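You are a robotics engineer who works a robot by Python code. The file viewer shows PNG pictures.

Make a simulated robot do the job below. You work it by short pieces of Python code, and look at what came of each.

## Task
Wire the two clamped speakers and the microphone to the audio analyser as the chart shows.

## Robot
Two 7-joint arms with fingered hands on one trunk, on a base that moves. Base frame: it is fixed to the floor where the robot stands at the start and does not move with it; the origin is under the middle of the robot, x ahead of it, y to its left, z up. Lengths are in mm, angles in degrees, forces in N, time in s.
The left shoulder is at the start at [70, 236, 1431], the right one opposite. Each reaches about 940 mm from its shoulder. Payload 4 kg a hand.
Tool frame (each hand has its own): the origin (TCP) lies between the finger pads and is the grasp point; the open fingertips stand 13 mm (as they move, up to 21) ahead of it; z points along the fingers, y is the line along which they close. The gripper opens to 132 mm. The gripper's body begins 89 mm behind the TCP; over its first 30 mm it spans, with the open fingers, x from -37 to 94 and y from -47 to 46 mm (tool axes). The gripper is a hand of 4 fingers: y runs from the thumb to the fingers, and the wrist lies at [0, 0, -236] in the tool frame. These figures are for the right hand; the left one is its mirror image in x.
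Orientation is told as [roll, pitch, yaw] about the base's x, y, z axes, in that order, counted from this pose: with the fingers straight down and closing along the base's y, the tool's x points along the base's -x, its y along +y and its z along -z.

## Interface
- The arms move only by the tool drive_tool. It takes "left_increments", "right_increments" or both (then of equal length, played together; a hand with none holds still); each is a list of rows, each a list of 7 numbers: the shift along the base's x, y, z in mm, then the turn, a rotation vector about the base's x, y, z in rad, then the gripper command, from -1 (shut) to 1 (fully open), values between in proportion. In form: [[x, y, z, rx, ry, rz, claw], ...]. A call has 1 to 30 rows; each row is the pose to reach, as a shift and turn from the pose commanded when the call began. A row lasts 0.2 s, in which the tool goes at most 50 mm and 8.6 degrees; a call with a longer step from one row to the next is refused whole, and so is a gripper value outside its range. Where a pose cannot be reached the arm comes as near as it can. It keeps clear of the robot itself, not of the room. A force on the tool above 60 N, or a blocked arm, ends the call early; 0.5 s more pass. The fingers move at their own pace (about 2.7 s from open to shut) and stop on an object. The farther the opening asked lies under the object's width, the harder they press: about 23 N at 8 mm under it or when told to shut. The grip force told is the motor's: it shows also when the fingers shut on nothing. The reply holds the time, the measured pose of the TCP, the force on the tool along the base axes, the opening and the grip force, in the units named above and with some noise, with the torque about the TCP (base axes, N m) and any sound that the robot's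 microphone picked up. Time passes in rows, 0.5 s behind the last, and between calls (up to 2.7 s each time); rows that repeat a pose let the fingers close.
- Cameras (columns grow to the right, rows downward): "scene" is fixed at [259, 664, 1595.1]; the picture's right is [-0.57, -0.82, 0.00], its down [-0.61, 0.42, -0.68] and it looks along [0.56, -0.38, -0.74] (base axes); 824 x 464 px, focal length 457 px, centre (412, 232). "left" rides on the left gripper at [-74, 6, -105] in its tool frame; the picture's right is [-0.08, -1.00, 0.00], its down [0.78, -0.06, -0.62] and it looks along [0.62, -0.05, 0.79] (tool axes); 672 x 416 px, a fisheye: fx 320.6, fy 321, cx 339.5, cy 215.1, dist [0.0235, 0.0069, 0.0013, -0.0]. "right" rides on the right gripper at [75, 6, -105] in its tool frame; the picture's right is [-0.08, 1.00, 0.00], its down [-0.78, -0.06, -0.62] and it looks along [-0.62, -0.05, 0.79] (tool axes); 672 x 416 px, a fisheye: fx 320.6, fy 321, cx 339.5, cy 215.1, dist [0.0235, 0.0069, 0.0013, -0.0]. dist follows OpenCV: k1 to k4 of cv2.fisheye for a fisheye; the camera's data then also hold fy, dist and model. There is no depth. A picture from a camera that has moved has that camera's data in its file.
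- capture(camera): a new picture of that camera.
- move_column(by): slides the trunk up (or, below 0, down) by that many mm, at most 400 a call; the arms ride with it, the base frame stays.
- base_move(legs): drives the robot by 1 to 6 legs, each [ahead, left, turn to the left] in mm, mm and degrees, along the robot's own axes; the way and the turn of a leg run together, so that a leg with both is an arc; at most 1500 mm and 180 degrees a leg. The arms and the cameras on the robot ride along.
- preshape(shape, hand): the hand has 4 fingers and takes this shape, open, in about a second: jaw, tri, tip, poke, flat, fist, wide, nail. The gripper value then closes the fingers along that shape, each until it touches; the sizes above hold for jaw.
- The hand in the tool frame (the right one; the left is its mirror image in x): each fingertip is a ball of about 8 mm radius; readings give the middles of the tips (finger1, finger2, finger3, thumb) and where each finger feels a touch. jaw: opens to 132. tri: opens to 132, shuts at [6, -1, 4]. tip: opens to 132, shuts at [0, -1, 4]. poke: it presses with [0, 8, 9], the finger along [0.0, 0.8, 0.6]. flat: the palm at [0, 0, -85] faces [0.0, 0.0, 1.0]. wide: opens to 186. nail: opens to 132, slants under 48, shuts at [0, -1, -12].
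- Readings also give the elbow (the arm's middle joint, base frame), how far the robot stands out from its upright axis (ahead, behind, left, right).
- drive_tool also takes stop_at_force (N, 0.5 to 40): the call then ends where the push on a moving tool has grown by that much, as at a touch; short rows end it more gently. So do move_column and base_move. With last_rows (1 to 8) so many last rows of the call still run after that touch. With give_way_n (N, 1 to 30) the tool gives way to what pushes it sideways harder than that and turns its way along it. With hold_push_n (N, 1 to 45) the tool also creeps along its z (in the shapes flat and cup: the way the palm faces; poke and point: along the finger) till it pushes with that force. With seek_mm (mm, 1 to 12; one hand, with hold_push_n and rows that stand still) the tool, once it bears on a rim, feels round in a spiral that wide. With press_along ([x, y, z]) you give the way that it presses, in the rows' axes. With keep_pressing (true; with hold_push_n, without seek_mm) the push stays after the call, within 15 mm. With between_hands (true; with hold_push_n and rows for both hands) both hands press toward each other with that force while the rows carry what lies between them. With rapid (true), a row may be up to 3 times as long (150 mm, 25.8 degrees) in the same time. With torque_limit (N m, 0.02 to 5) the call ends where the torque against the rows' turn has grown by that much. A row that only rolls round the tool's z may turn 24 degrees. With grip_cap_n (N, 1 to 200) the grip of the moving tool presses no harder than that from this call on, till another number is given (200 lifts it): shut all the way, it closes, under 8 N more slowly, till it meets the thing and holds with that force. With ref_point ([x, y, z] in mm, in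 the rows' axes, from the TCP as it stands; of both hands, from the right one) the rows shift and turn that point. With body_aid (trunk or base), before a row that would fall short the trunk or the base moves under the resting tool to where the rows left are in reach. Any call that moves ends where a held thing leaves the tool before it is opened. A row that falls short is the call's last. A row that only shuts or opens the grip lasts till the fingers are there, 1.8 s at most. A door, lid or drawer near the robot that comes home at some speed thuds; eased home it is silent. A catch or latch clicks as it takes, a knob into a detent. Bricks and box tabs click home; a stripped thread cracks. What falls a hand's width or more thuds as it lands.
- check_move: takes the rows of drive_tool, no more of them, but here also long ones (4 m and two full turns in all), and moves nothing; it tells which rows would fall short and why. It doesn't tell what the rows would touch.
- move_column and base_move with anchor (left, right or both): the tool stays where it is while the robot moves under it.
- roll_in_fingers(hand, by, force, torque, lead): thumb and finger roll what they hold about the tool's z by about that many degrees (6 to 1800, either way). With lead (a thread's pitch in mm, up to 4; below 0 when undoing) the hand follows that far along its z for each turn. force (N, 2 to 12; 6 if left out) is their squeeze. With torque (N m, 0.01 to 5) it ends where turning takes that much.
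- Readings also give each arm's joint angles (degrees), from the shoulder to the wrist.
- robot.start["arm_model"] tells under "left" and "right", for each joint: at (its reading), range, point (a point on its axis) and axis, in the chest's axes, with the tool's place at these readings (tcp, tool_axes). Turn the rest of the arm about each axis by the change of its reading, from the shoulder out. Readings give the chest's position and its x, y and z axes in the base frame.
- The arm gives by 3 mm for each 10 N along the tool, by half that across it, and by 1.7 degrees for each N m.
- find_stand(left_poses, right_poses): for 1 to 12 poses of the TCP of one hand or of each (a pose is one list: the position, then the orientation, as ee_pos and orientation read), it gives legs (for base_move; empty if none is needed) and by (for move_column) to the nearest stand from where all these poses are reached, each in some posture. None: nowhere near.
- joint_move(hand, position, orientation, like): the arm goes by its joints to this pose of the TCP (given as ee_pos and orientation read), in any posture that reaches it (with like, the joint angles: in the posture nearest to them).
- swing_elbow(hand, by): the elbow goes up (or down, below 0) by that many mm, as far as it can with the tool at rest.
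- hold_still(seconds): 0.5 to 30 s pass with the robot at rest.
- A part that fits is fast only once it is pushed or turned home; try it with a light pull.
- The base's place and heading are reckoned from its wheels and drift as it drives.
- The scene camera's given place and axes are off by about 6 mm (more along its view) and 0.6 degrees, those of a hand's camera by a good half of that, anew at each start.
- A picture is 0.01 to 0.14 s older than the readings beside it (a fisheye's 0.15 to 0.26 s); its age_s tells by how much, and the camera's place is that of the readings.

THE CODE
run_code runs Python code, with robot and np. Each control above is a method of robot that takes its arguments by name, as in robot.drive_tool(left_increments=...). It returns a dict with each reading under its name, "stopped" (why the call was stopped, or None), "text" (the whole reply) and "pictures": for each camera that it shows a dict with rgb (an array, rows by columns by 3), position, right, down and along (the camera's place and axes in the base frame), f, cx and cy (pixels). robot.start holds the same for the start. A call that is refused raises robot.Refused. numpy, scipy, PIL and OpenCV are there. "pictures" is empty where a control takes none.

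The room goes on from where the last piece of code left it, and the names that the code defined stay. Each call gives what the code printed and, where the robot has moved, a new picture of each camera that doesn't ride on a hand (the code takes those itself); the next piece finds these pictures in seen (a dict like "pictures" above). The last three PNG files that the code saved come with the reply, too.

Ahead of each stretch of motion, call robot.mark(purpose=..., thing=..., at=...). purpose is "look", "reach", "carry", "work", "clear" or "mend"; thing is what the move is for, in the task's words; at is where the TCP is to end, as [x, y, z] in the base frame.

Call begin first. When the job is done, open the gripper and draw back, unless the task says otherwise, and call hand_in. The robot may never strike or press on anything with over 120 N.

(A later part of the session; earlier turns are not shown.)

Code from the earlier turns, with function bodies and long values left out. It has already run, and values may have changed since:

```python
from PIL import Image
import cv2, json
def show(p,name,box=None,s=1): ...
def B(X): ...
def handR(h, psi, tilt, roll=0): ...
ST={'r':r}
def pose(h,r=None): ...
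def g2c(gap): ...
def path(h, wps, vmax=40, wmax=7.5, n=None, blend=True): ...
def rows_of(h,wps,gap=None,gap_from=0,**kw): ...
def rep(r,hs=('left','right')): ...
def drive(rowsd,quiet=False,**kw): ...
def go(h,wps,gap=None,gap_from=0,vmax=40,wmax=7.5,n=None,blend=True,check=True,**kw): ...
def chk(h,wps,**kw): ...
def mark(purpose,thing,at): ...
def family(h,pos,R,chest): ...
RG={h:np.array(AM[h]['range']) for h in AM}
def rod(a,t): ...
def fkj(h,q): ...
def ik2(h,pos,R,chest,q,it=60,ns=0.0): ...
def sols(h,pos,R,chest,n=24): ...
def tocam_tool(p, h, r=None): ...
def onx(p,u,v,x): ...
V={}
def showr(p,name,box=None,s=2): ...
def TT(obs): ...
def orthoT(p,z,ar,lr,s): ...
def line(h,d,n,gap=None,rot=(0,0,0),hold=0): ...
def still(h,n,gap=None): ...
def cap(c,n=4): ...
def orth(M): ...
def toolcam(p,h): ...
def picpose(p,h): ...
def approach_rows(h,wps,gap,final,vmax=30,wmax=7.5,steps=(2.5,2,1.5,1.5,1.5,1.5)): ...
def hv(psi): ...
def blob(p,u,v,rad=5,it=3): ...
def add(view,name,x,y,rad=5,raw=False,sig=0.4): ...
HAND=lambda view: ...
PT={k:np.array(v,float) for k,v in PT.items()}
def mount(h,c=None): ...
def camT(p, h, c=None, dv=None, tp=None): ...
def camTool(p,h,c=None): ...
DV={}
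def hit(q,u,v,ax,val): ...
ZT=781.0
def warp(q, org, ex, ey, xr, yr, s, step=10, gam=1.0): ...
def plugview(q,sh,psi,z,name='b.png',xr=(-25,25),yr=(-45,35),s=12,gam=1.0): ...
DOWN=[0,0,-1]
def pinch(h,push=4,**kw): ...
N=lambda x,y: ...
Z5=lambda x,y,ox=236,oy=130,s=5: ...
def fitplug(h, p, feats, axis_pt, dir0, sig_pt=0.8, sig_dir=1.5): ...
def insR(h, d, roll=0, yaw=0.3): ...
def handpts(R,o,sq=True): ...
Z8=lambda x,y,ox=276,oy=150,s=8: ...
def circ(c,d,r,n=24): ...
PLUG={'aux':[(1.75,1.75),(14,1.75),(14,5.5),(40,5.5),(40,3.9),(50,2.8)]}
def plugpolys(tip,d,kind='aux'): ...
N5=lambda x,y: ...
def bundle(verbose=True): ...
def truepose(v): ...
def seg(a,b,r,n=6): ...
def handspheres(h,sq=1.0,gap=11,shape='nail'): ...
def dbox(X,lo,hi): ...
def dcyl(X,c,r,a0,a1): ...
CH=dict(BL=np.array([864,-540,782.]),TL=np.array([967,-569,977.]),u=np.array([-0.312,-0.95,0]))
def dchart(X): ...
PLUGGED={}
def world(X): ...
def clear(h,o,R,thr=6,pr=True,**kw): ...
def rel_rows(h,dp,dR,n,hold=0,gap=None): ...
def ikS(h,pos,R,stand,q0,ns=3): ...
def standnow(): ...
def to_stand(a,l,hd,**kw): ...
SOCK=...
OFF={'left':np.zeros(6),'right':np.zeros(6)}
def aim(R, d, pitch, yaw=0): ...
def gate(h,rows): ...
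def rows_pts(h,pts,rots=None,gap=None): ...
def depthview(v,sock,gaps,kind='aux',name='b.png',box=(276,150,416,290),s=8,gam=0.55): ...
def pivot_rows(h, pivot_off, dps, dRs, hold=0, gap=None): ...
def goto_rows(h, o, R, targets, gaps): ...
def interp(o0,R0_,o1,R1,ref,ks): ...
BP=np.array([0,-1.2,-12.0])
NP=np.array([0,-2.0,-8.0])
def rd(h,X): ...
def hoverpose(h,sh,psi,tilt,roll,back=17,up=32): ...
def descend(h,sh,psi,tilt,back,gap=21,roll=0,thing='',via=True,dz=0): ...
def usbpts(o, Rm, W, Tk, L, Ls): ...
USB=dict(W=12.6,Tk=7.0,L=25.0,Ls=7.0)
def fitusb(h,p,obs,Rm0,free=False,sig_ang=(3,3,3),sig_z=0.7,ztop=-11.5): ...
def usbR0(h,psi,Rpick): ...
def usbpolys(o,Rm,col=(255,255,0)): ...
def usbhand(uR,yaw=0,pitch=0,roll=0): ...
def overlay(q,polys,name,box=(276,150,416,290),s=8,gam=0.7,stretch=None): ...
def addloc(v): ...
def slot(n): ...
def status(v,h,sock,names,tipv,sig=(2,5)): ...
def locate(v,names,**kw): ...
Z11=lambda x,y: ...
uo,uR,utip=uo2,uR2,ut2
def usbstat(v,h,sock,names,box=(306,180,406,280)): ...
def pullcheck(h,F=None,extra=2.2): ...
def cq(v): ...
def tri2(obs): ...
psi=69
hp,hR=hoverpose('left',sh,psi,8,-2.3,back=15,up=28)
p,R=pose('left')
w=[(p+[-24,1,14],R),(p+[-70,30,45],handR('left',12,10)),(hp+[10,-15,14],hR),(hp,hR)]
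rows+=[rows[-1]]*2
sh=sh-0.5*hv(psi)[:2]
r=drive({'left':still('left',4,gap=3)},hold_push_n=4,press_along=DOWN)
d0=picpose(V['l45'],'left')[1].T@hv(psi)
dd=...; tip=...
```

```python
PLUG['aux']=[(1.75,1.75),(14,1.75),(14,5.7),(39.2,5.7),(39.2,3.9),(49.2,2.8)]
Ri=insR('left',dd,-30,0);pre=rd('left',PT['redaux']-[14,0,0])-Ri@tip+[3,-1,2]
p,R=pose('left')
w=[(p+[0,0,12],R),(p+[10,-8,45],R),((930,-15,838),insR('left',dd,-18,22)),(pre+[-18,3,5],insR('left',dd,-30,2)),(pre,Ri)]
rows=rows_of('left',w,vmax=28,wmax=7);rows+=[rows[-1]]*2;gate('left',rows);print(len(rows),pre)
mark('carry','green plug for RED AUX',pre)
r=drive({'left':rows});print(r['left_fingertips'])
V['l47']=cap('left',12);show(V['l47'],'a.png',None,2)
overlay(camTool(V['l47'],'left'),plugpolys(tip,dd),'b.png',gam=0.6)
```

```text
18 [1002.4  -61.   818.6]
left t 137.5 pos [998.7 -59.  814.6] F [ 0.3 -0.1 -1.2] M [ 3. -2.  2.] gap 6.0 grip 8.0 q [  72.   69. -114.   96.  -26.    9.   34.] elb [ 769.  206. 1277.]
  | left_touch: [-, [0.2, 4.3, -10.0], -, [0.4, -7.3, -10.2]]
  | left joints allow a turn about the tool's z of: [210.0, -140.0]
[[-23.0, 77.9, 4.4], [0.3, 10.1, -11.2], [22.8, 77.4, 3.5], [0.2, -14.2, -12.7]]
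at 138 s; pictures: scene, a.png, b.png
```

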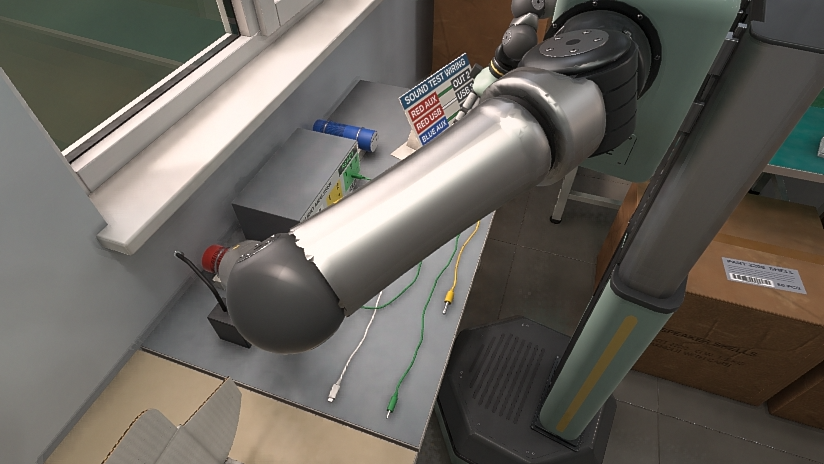

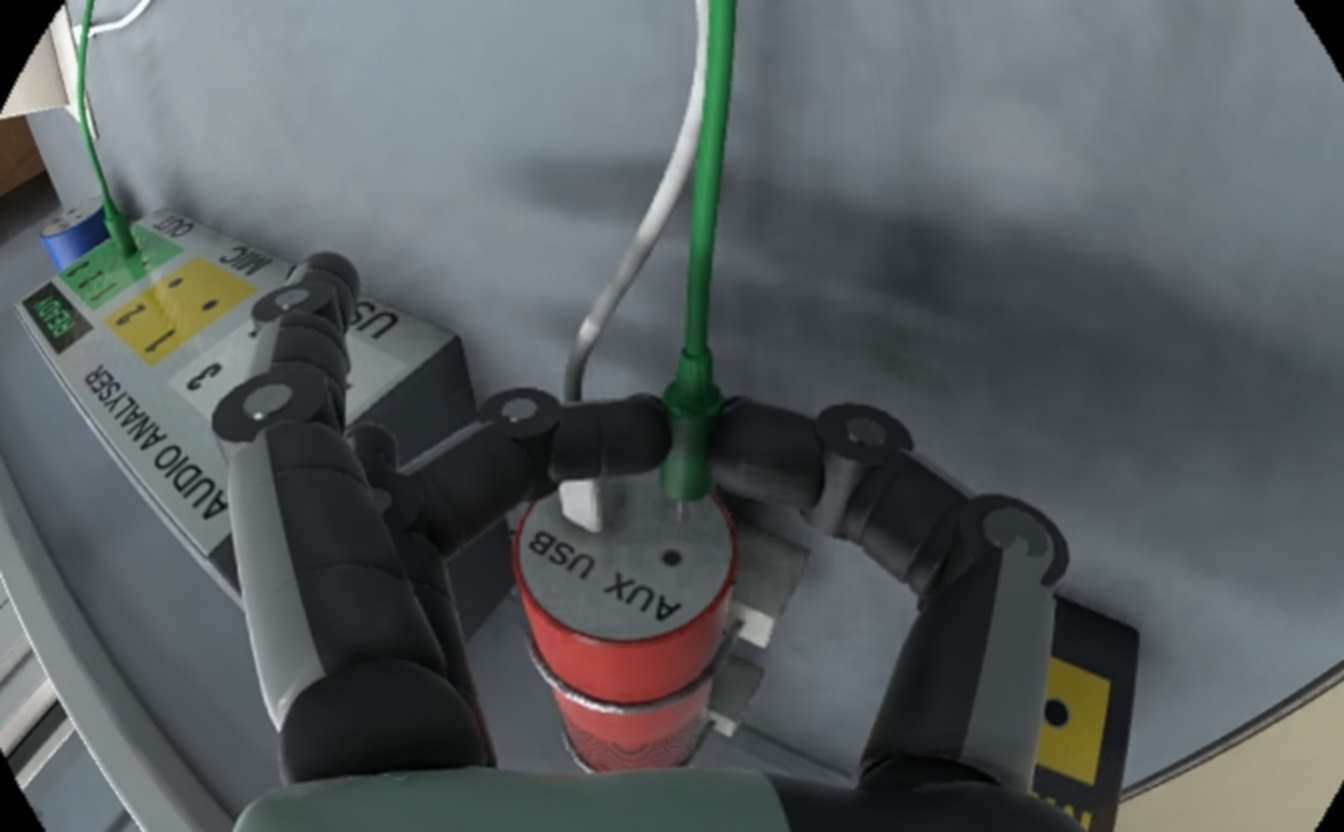

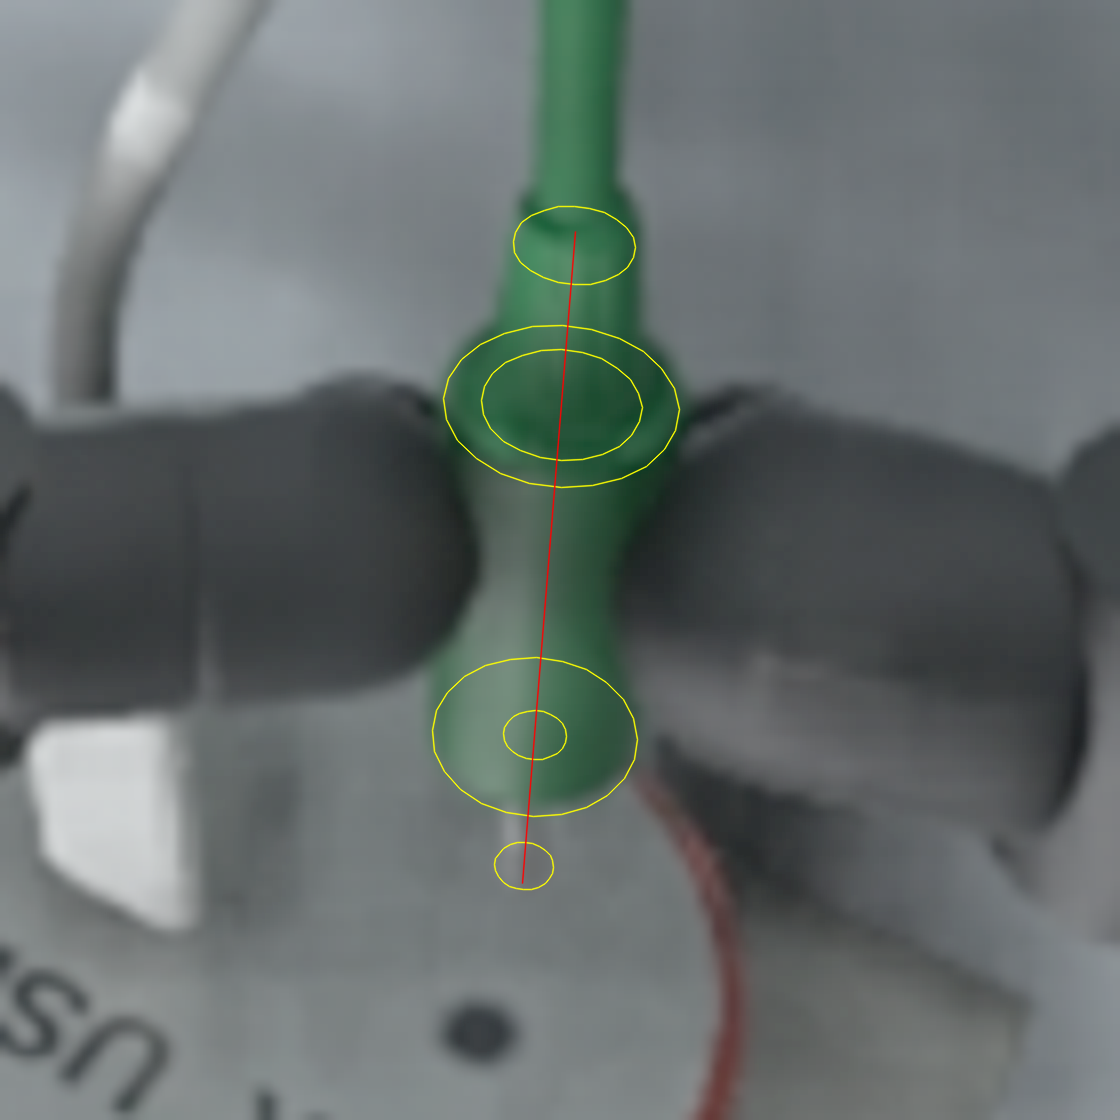

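```python
def auxfit(h,v,tp,sh_,re_,rl,axpt,d0,sd=2.5):
    return fitplug(h,V[v],[(1.75,Z8(*tp),0.7),(39.2,Z8(*re_),0.8),(14,Z8(*sh_),0.8),(49.2,Z8(*rl),1.0)],np.array(axpt),d0,0.8,sd)
tip,dd=auxfit('left','l47',(522,862),(534,724),(562,392),(577,224),(0,-1.5,-8.2),d0)
o,R=locate('l47',['redaux','mic','mic1','mic2'],sig=(2,5),search=9)
print('socket-tip',PT['redaux']-(o+R@tip),'axis',R@dd*100)
def approach(h,sock,tipv,Rx,gapmm,o,R,n=4):
    ox=PT[sock]-[gapmm,0,0]-Rx@tipv
    rows=rel_rows(h,ox-o,Rx@R.T,n,hold=3);gate(h,rows);return drive({h:rows})
mark('work','green plug into RED AUX',rd('left',PT['redaux']+[14,0,0]-R@tip))
r=approach('left','redaux',tip,aim(R,dd,0),3,o,R)
def auxstat(v,h,sock,names,kind='aux',box=(276,150,416,290),search=7):
    V[v]=cap(h,12);o,R=locate(v,names,sig=(2,5),search=search);print('socket-tip',PT[sock]-(o+R@tip),'axis',R@dd*100)
    overlay(camT(V[v],h,dv=DV[v]),plugpolys(o+R@tip,R@dd,kind)+[(circ(PT[sock],np.array([1.,0,0]),SOCK[sock]),(255,0,0))],'b.png',box=box,gam=0.6);return o,R
o,R=auxstat('l48','left','redaux',['mic','mic1','mic2'])
```

```text
tip [30.8 -1.5 -4.3] yaw/pitch dev [-1.9 -0.5] res [ 0.  -0.2  0.3 -0.5  0.   0.4  0.1  0.4 -0.  -1.  -0.  -0.5 -0.2] tip ahead of pinch 31.1
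dv [ 0.6 -0.9 -0.6 -1.5  0.  -1.9] {'redaux': 0.0, 'mic': 0.0, 'mic1': 0.2, 'mic2': 0.2}
socket-tip [16.3 -1.4  1.4] axis [100.    0.    1.8]
left t 139.0 pos [1012.1  -59.9  816.6] F [-0.8  0.4  0.2] M [ 2. -0. -2.] gap 6.0 grip 8.5 q [  72.   67. -113.   93.  -28.   11.   35.] elb [ 778.  194. 1274.]
  | left_touch: [-, [-0.1, 4.1, -10.0], -, [0.1, -6.9, -10.5]]
  | left joints allow a turn about the tool's z of: [210.0, -140.0]
dv [-0.2 -1.9 -1.2 -0.5  0.1 -0.9] {'mic': 0.0, 'mic1': 0.1, 'mic2': 0.1}
socket-tip [ 3.2 -0.7  0.8] axis [100.    0.2  -0.1]
at 139 s; pictures: scene, b.png
```

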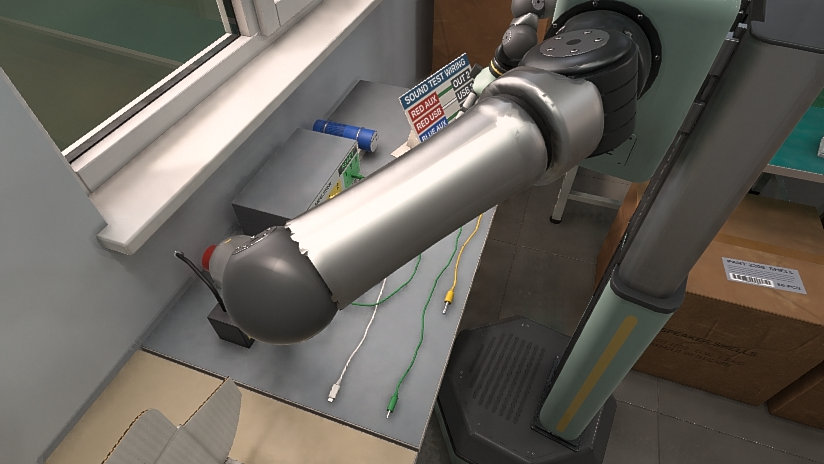

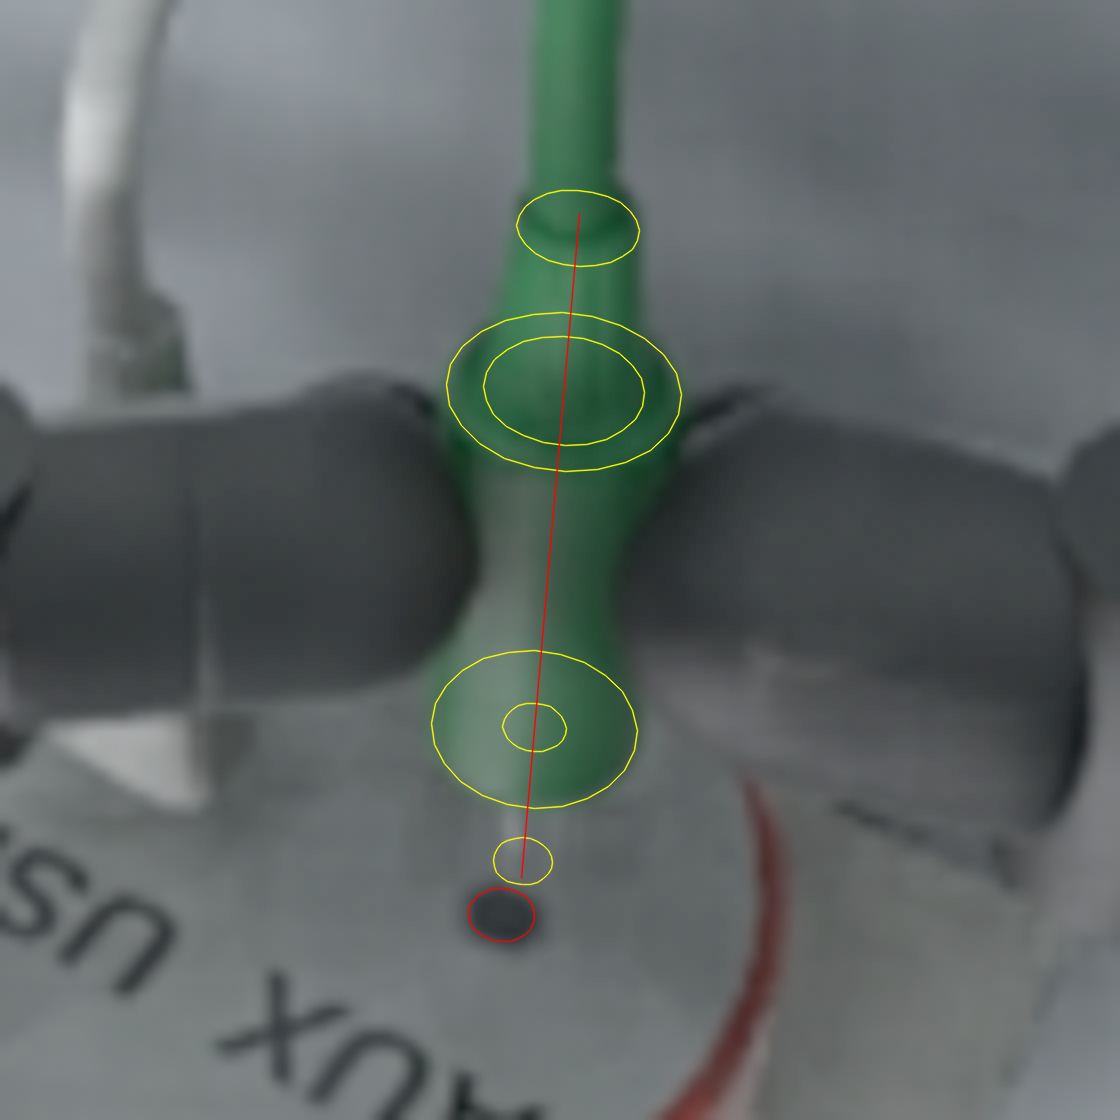

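```python
e=PT['redaux']-(o+R@tip)+[0,0.1,0]
pts=[(0.7,e[1],e[2]),(1.6,e[1],e[2])]+[(e[0]+s,e[1],e[2]) for s in (-0.6,0.6,1.8,3.2,4.8,6.4,8,9.5)]
p0=pose('left')[0]
r=drive({'left':rows_pts('left',pts)},stop_at_force=5.5);print('moved',pose('left')[0]-p0)
o,R=auxstat('l49','left','redaux',['mic','mic1','mic2'])
```

```text
left t 141.4 pos [1021.1  -61.4  818.5] F [-4.5  0.2 -0.6] M [1. 2. 3.] gap 6.1 grip 8.4 q [  72.   66. -113.   91.  -28.   12.   35.] elb [ 780.  192. 1275.]
  | left_touch: [-, [-0.6, 3.9, -9.4], -, [-0.3, -6.9, -10.2]]
  | left joints allow a turn about the tool's z of: [220.0, -140.0]
moved [ 9.  -1.6  1.9]
dv [-0.6 -2.2 -0.9 -1.4  0.  -1.6] {'mic': 0.0, 'mic1': 0.1, 'mic2': 0.1}
socket-tip [-6.4  0.9 -0.5] axis [100.    0.2  -0.2]
at 141 s; pictures: scene, b.png
```

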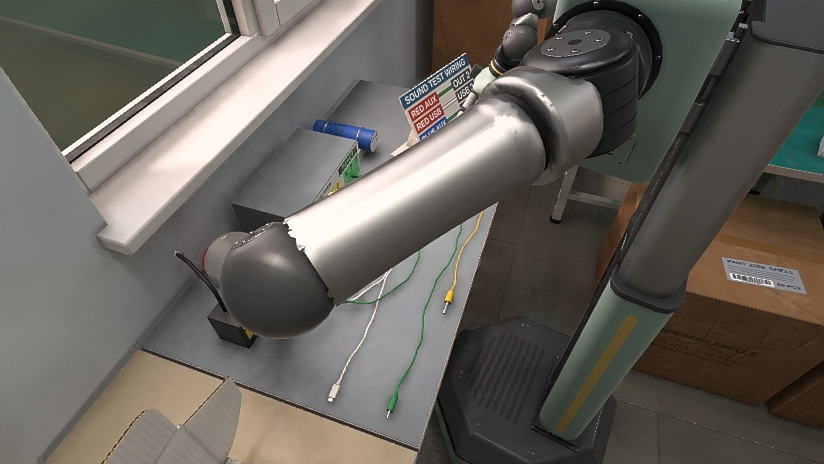

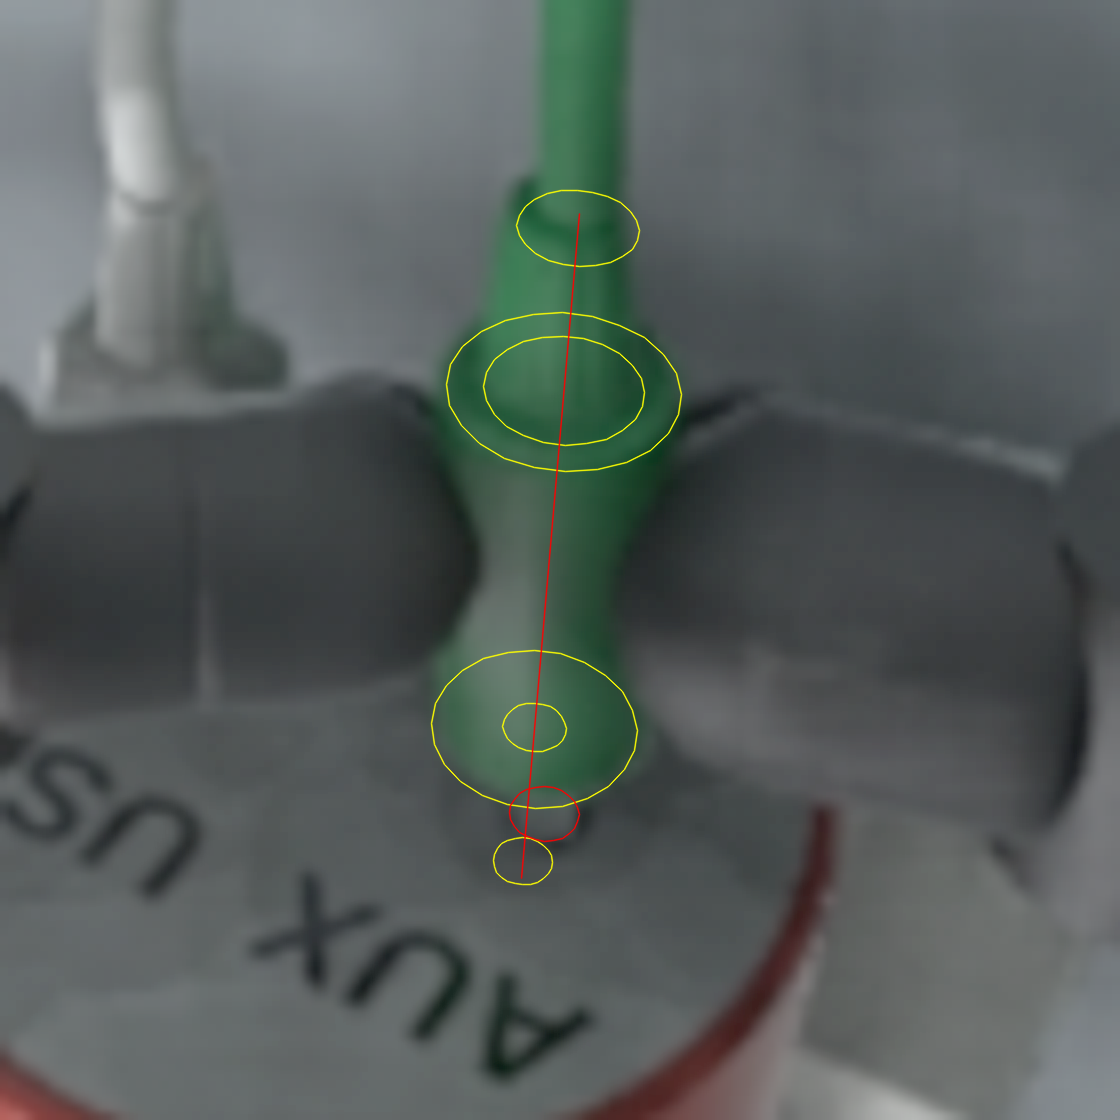

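```python
import inspect
mark('work','green plug into RED AUX',(1032,-60,818))
pts=[(0,0.8,-0.4)]*2+[(1.2*k,0.8,-0.4) for k in range(1,15)]
rows=rows_pts('left',pts,gap=0);gate('left',rows)
r=drive({'left':rows},stop_at_force=14)
o,R=auxstat('l50','left','redaux',['mic','usb1','usb2'])
show(V['l50'],'a.png',s=2)
```

```text
left t 144.8 pos [1031.3  -61.4  815.7] F [-15.6   0.   -0.7] M [ 1. -7.  8.] gap 3.6 grip 22.9 q [  74.   64. -115.   88.  -28.   14.   36.] elb [ 794.  188. 1274.]
  | left_touch: [-, [1.0, 4.1, -8.0], -, [1.5, -6.0, -8.2]]
  | left joints allow a turn about the tool's z of: [220.0, -150.0]
  | heard: snap
dv [-1.5 -3.4  0.3  6.8 -0.1 -3. ] {'mic': 0.0, 'usb1': 2.9, 'usb2': 4.0}
socket-tip [-14.8   1.    0.6] axis [100.   -0.4  -0.7]
at 145 s; pictures: scene, b.png, a.png
```

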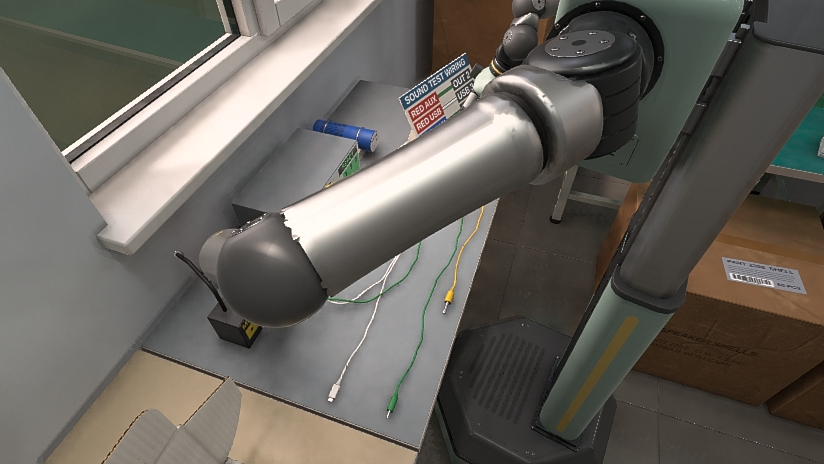

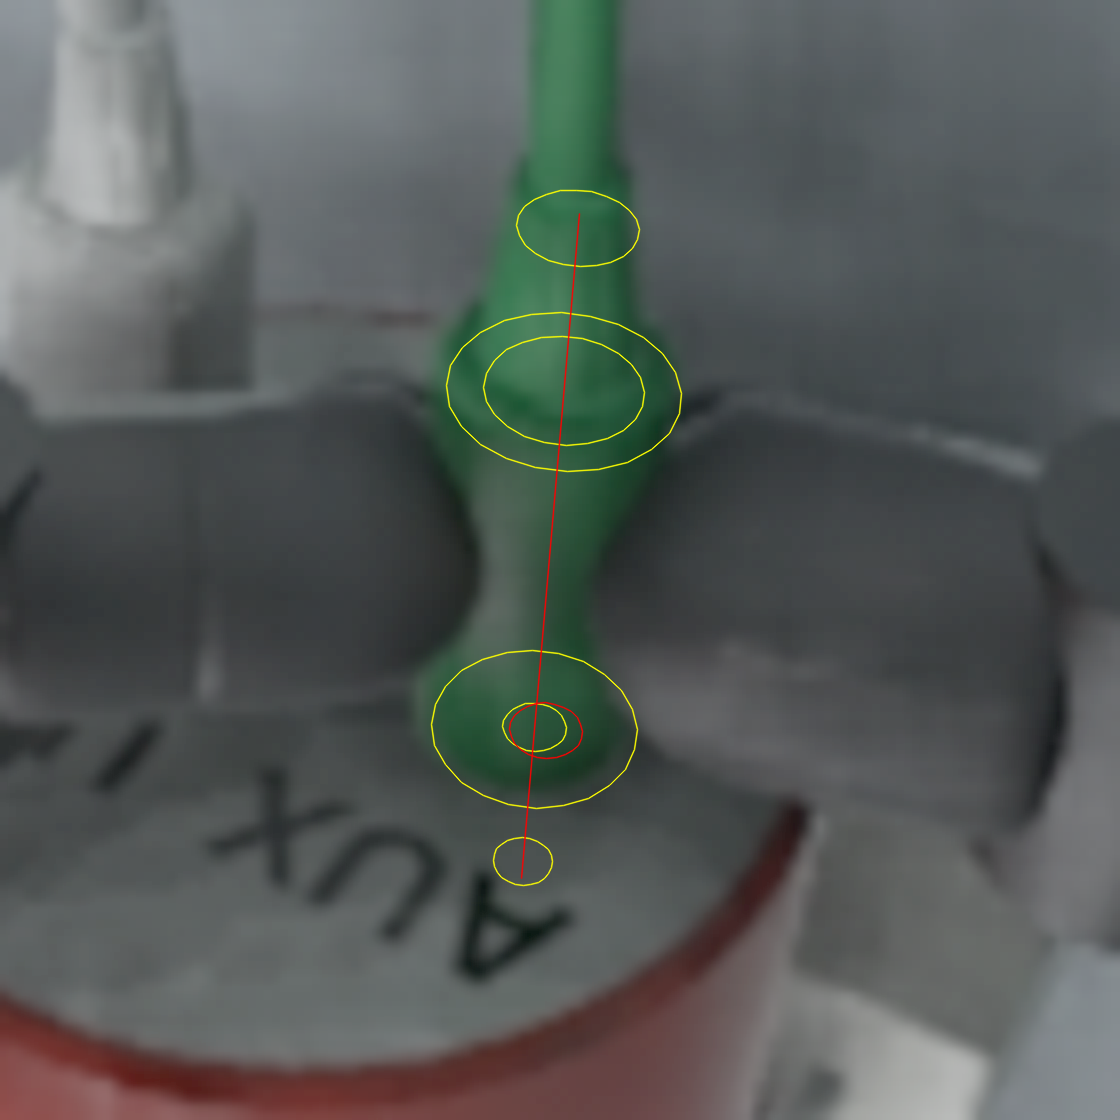

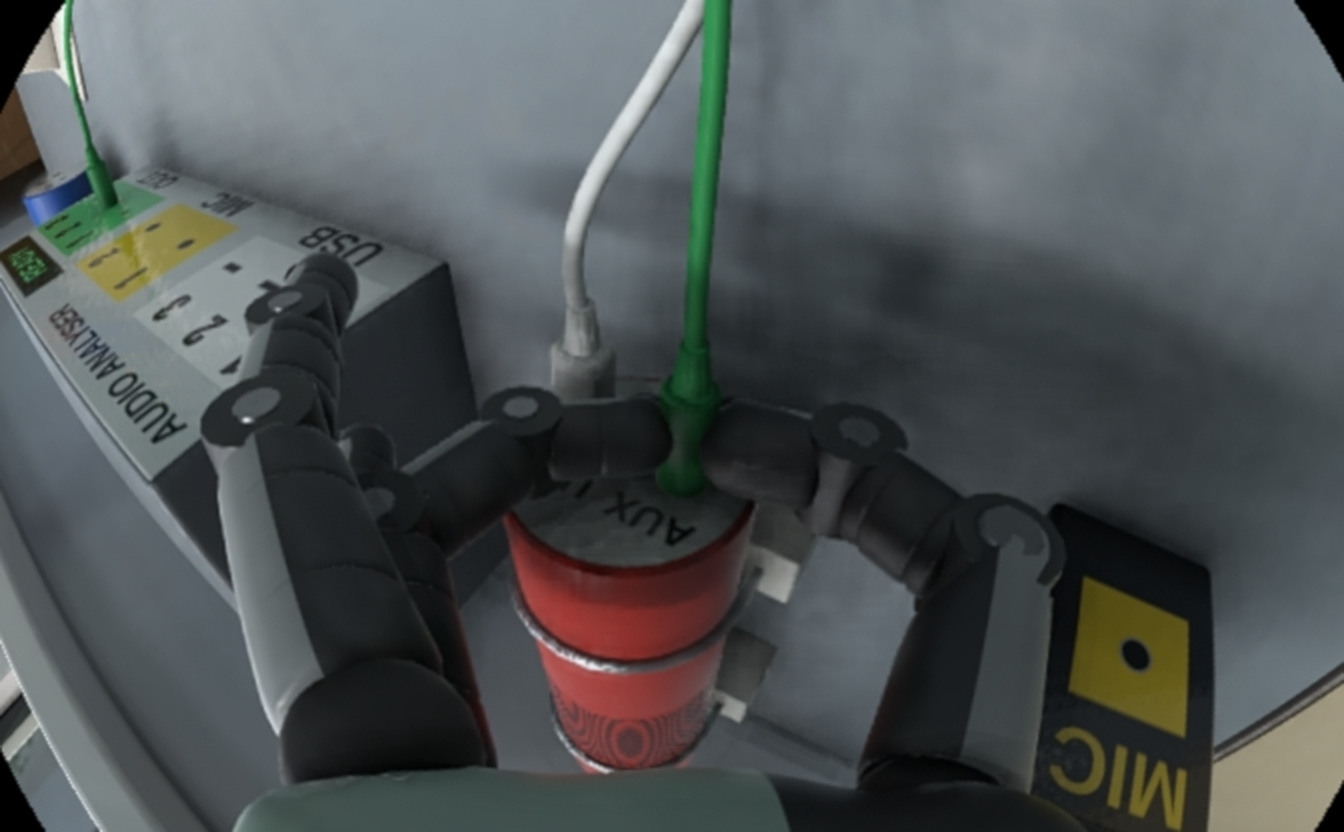

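```python
r=pullcheck('left')
o,R=auxstat('l51','left','redaux',['mic'])
```

```text
left t 146.3 pos [1031.5  -59.5  817.2] F [ 2.7 -0.2 -0.5] M [-3.  6.  1.] gap 3.3 grip 22.6 q [  74.   65. -115.   90.  -28.   13.   36.] elb [ 792.  190. 1274.]
  | left_touch: [-, [1.5, 3.6, -7.9], -, [1.0, -6.8, -8.2]]
  | left joints allow a turn about the tool's z of: [220.0, -140.0]
moved [0.2 2.  1.5]
dv [ 0.7 -3.2 -0.7 -0.1  0.  -0.6] {'mic': 0.0}
socket-tip [-16.1  -0.3   0.2] axis [100.    0.2   0.1]
at 146 s; pictures: scene, b.png
```

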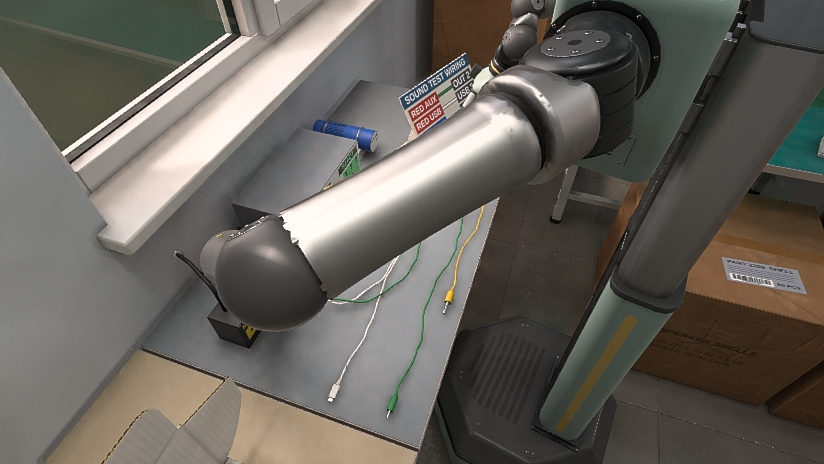

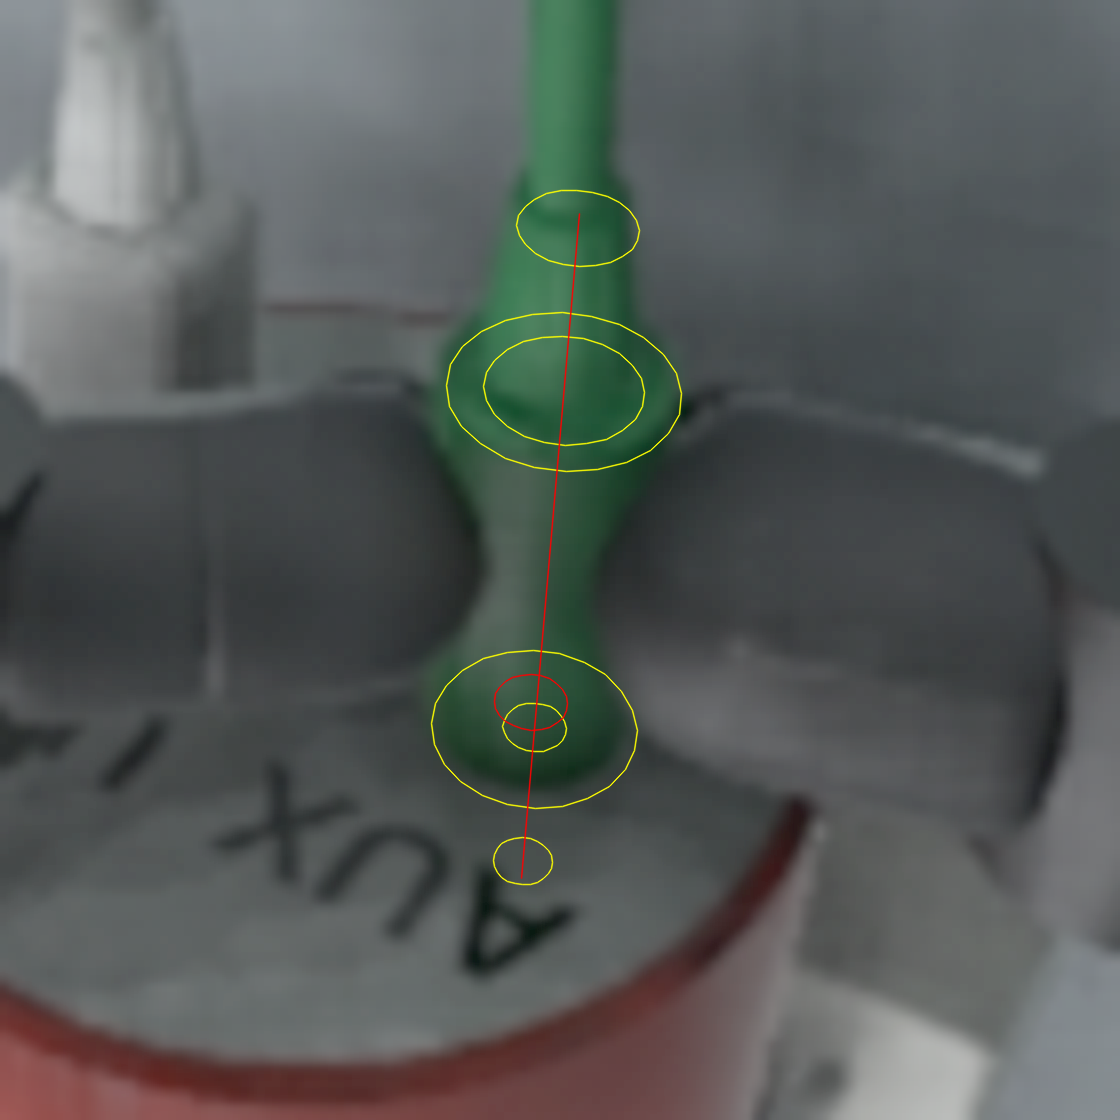

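```python
PLUGGED['redaux']=(5.7,25)
print(list(V.keys()));print(ST['r']['left_fingertips'],NP,BP,USB)
print(RG)
print(uo,uR,utip)
```

```text
['l1', 'r1', 'l2', 'r2', 'l3', 'l4', 'l5', 'l6', 'l7', 'l8', 'l9', 'l10', 'l11', 'r3', 'r4', 'l12', 'l13', 'l14', 'l15', 'l16', 'r5', 'l17', 'r6', 'l18', 'l19', 'l20', 'r7', 'l21', 'l22', 'l23', 'l24', 'l25', 'l26', 'l27', 'r8', 'l28', 'l29', 'l30', 'l31', 'l32', 'l33', 'l34', 'l35', 'l36', 'l36b', 'l37', 'l38', 'l39', 'l40', 'l40b', 'l41', 'l42', 'l43', 'l44', 'l45', 'l46', 'l47', 'l48', 'l49', 'l50', 'l51']
[[-22.9, 78.1, 2.2], [0.0, 8.9, -11.0], [23.6, 77.7, 3.9], [-0.4, -13.3, -13.0]] [ 0. -2. -8.] [  0.   -1.2 -12. ] {'W': 12.5, 'Tk': 6.5, 'L': 25.6, 'Ls': 6.5}
{'left': array([[ -66.,  170.],
       [ -23.,  147.],
       [-147.,  147.],
       [   2.,  144.],
       [ -84.,   84.],
       [-115.,  115.],
       [-172.,  172.]]), 'right': array([[ -66.,  170.],
       [ -23.,  147.],
       [-147.,  147.],
       [   2.,  144.],
       [ -84.,   84.],
       [-115.,  115.],
       [-172.,  172.]])}
[14.6 -1.  -3.8] [[ 1.   0.   0.2]
 [-0.  -1.   0. ]
 [ 0.2 -0.  -1. ]] [20.9 -1.  -2.4]
at 146 s; pictures: none, as the robot has not moved
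```

```python
def crop(v,box=(276,150,416,290),s=4,gam=0.8):
    im=Image.fromarray(V[v]['rgb']).crop(box);im=np.array(im.resize((im.width*s,im.height*s),Image.BICUBIC));im=(255*(im/255.)**gam).astype(np.uint8);im=np.ascontiguousarray(im);cv2.putText(im,v,(5,20),0,0.7,(255,255,0),2);return im
vs=['l29','l30','l31','l32','l33','l34']
Image.fromarray(np.vstack([np.hstack([crop(v) for v in vs[:3]]),np.hstack([crop(v) for v in vs[3:]])])).save('a.png')
vs=['l35','l36','l37','l38','l40','l42']
Image.fromarray(np.vstack([np.hstack([crop(v) for v in vs[:3]]),np.hstack([crop(v) for v in vs[3:]])])).save('b.png')
V['r9']=cap('right',8);show(V['r9'],'c.png',s=2)
```

```text
at 146 s; pictures: a.png, b.png, c.png
```

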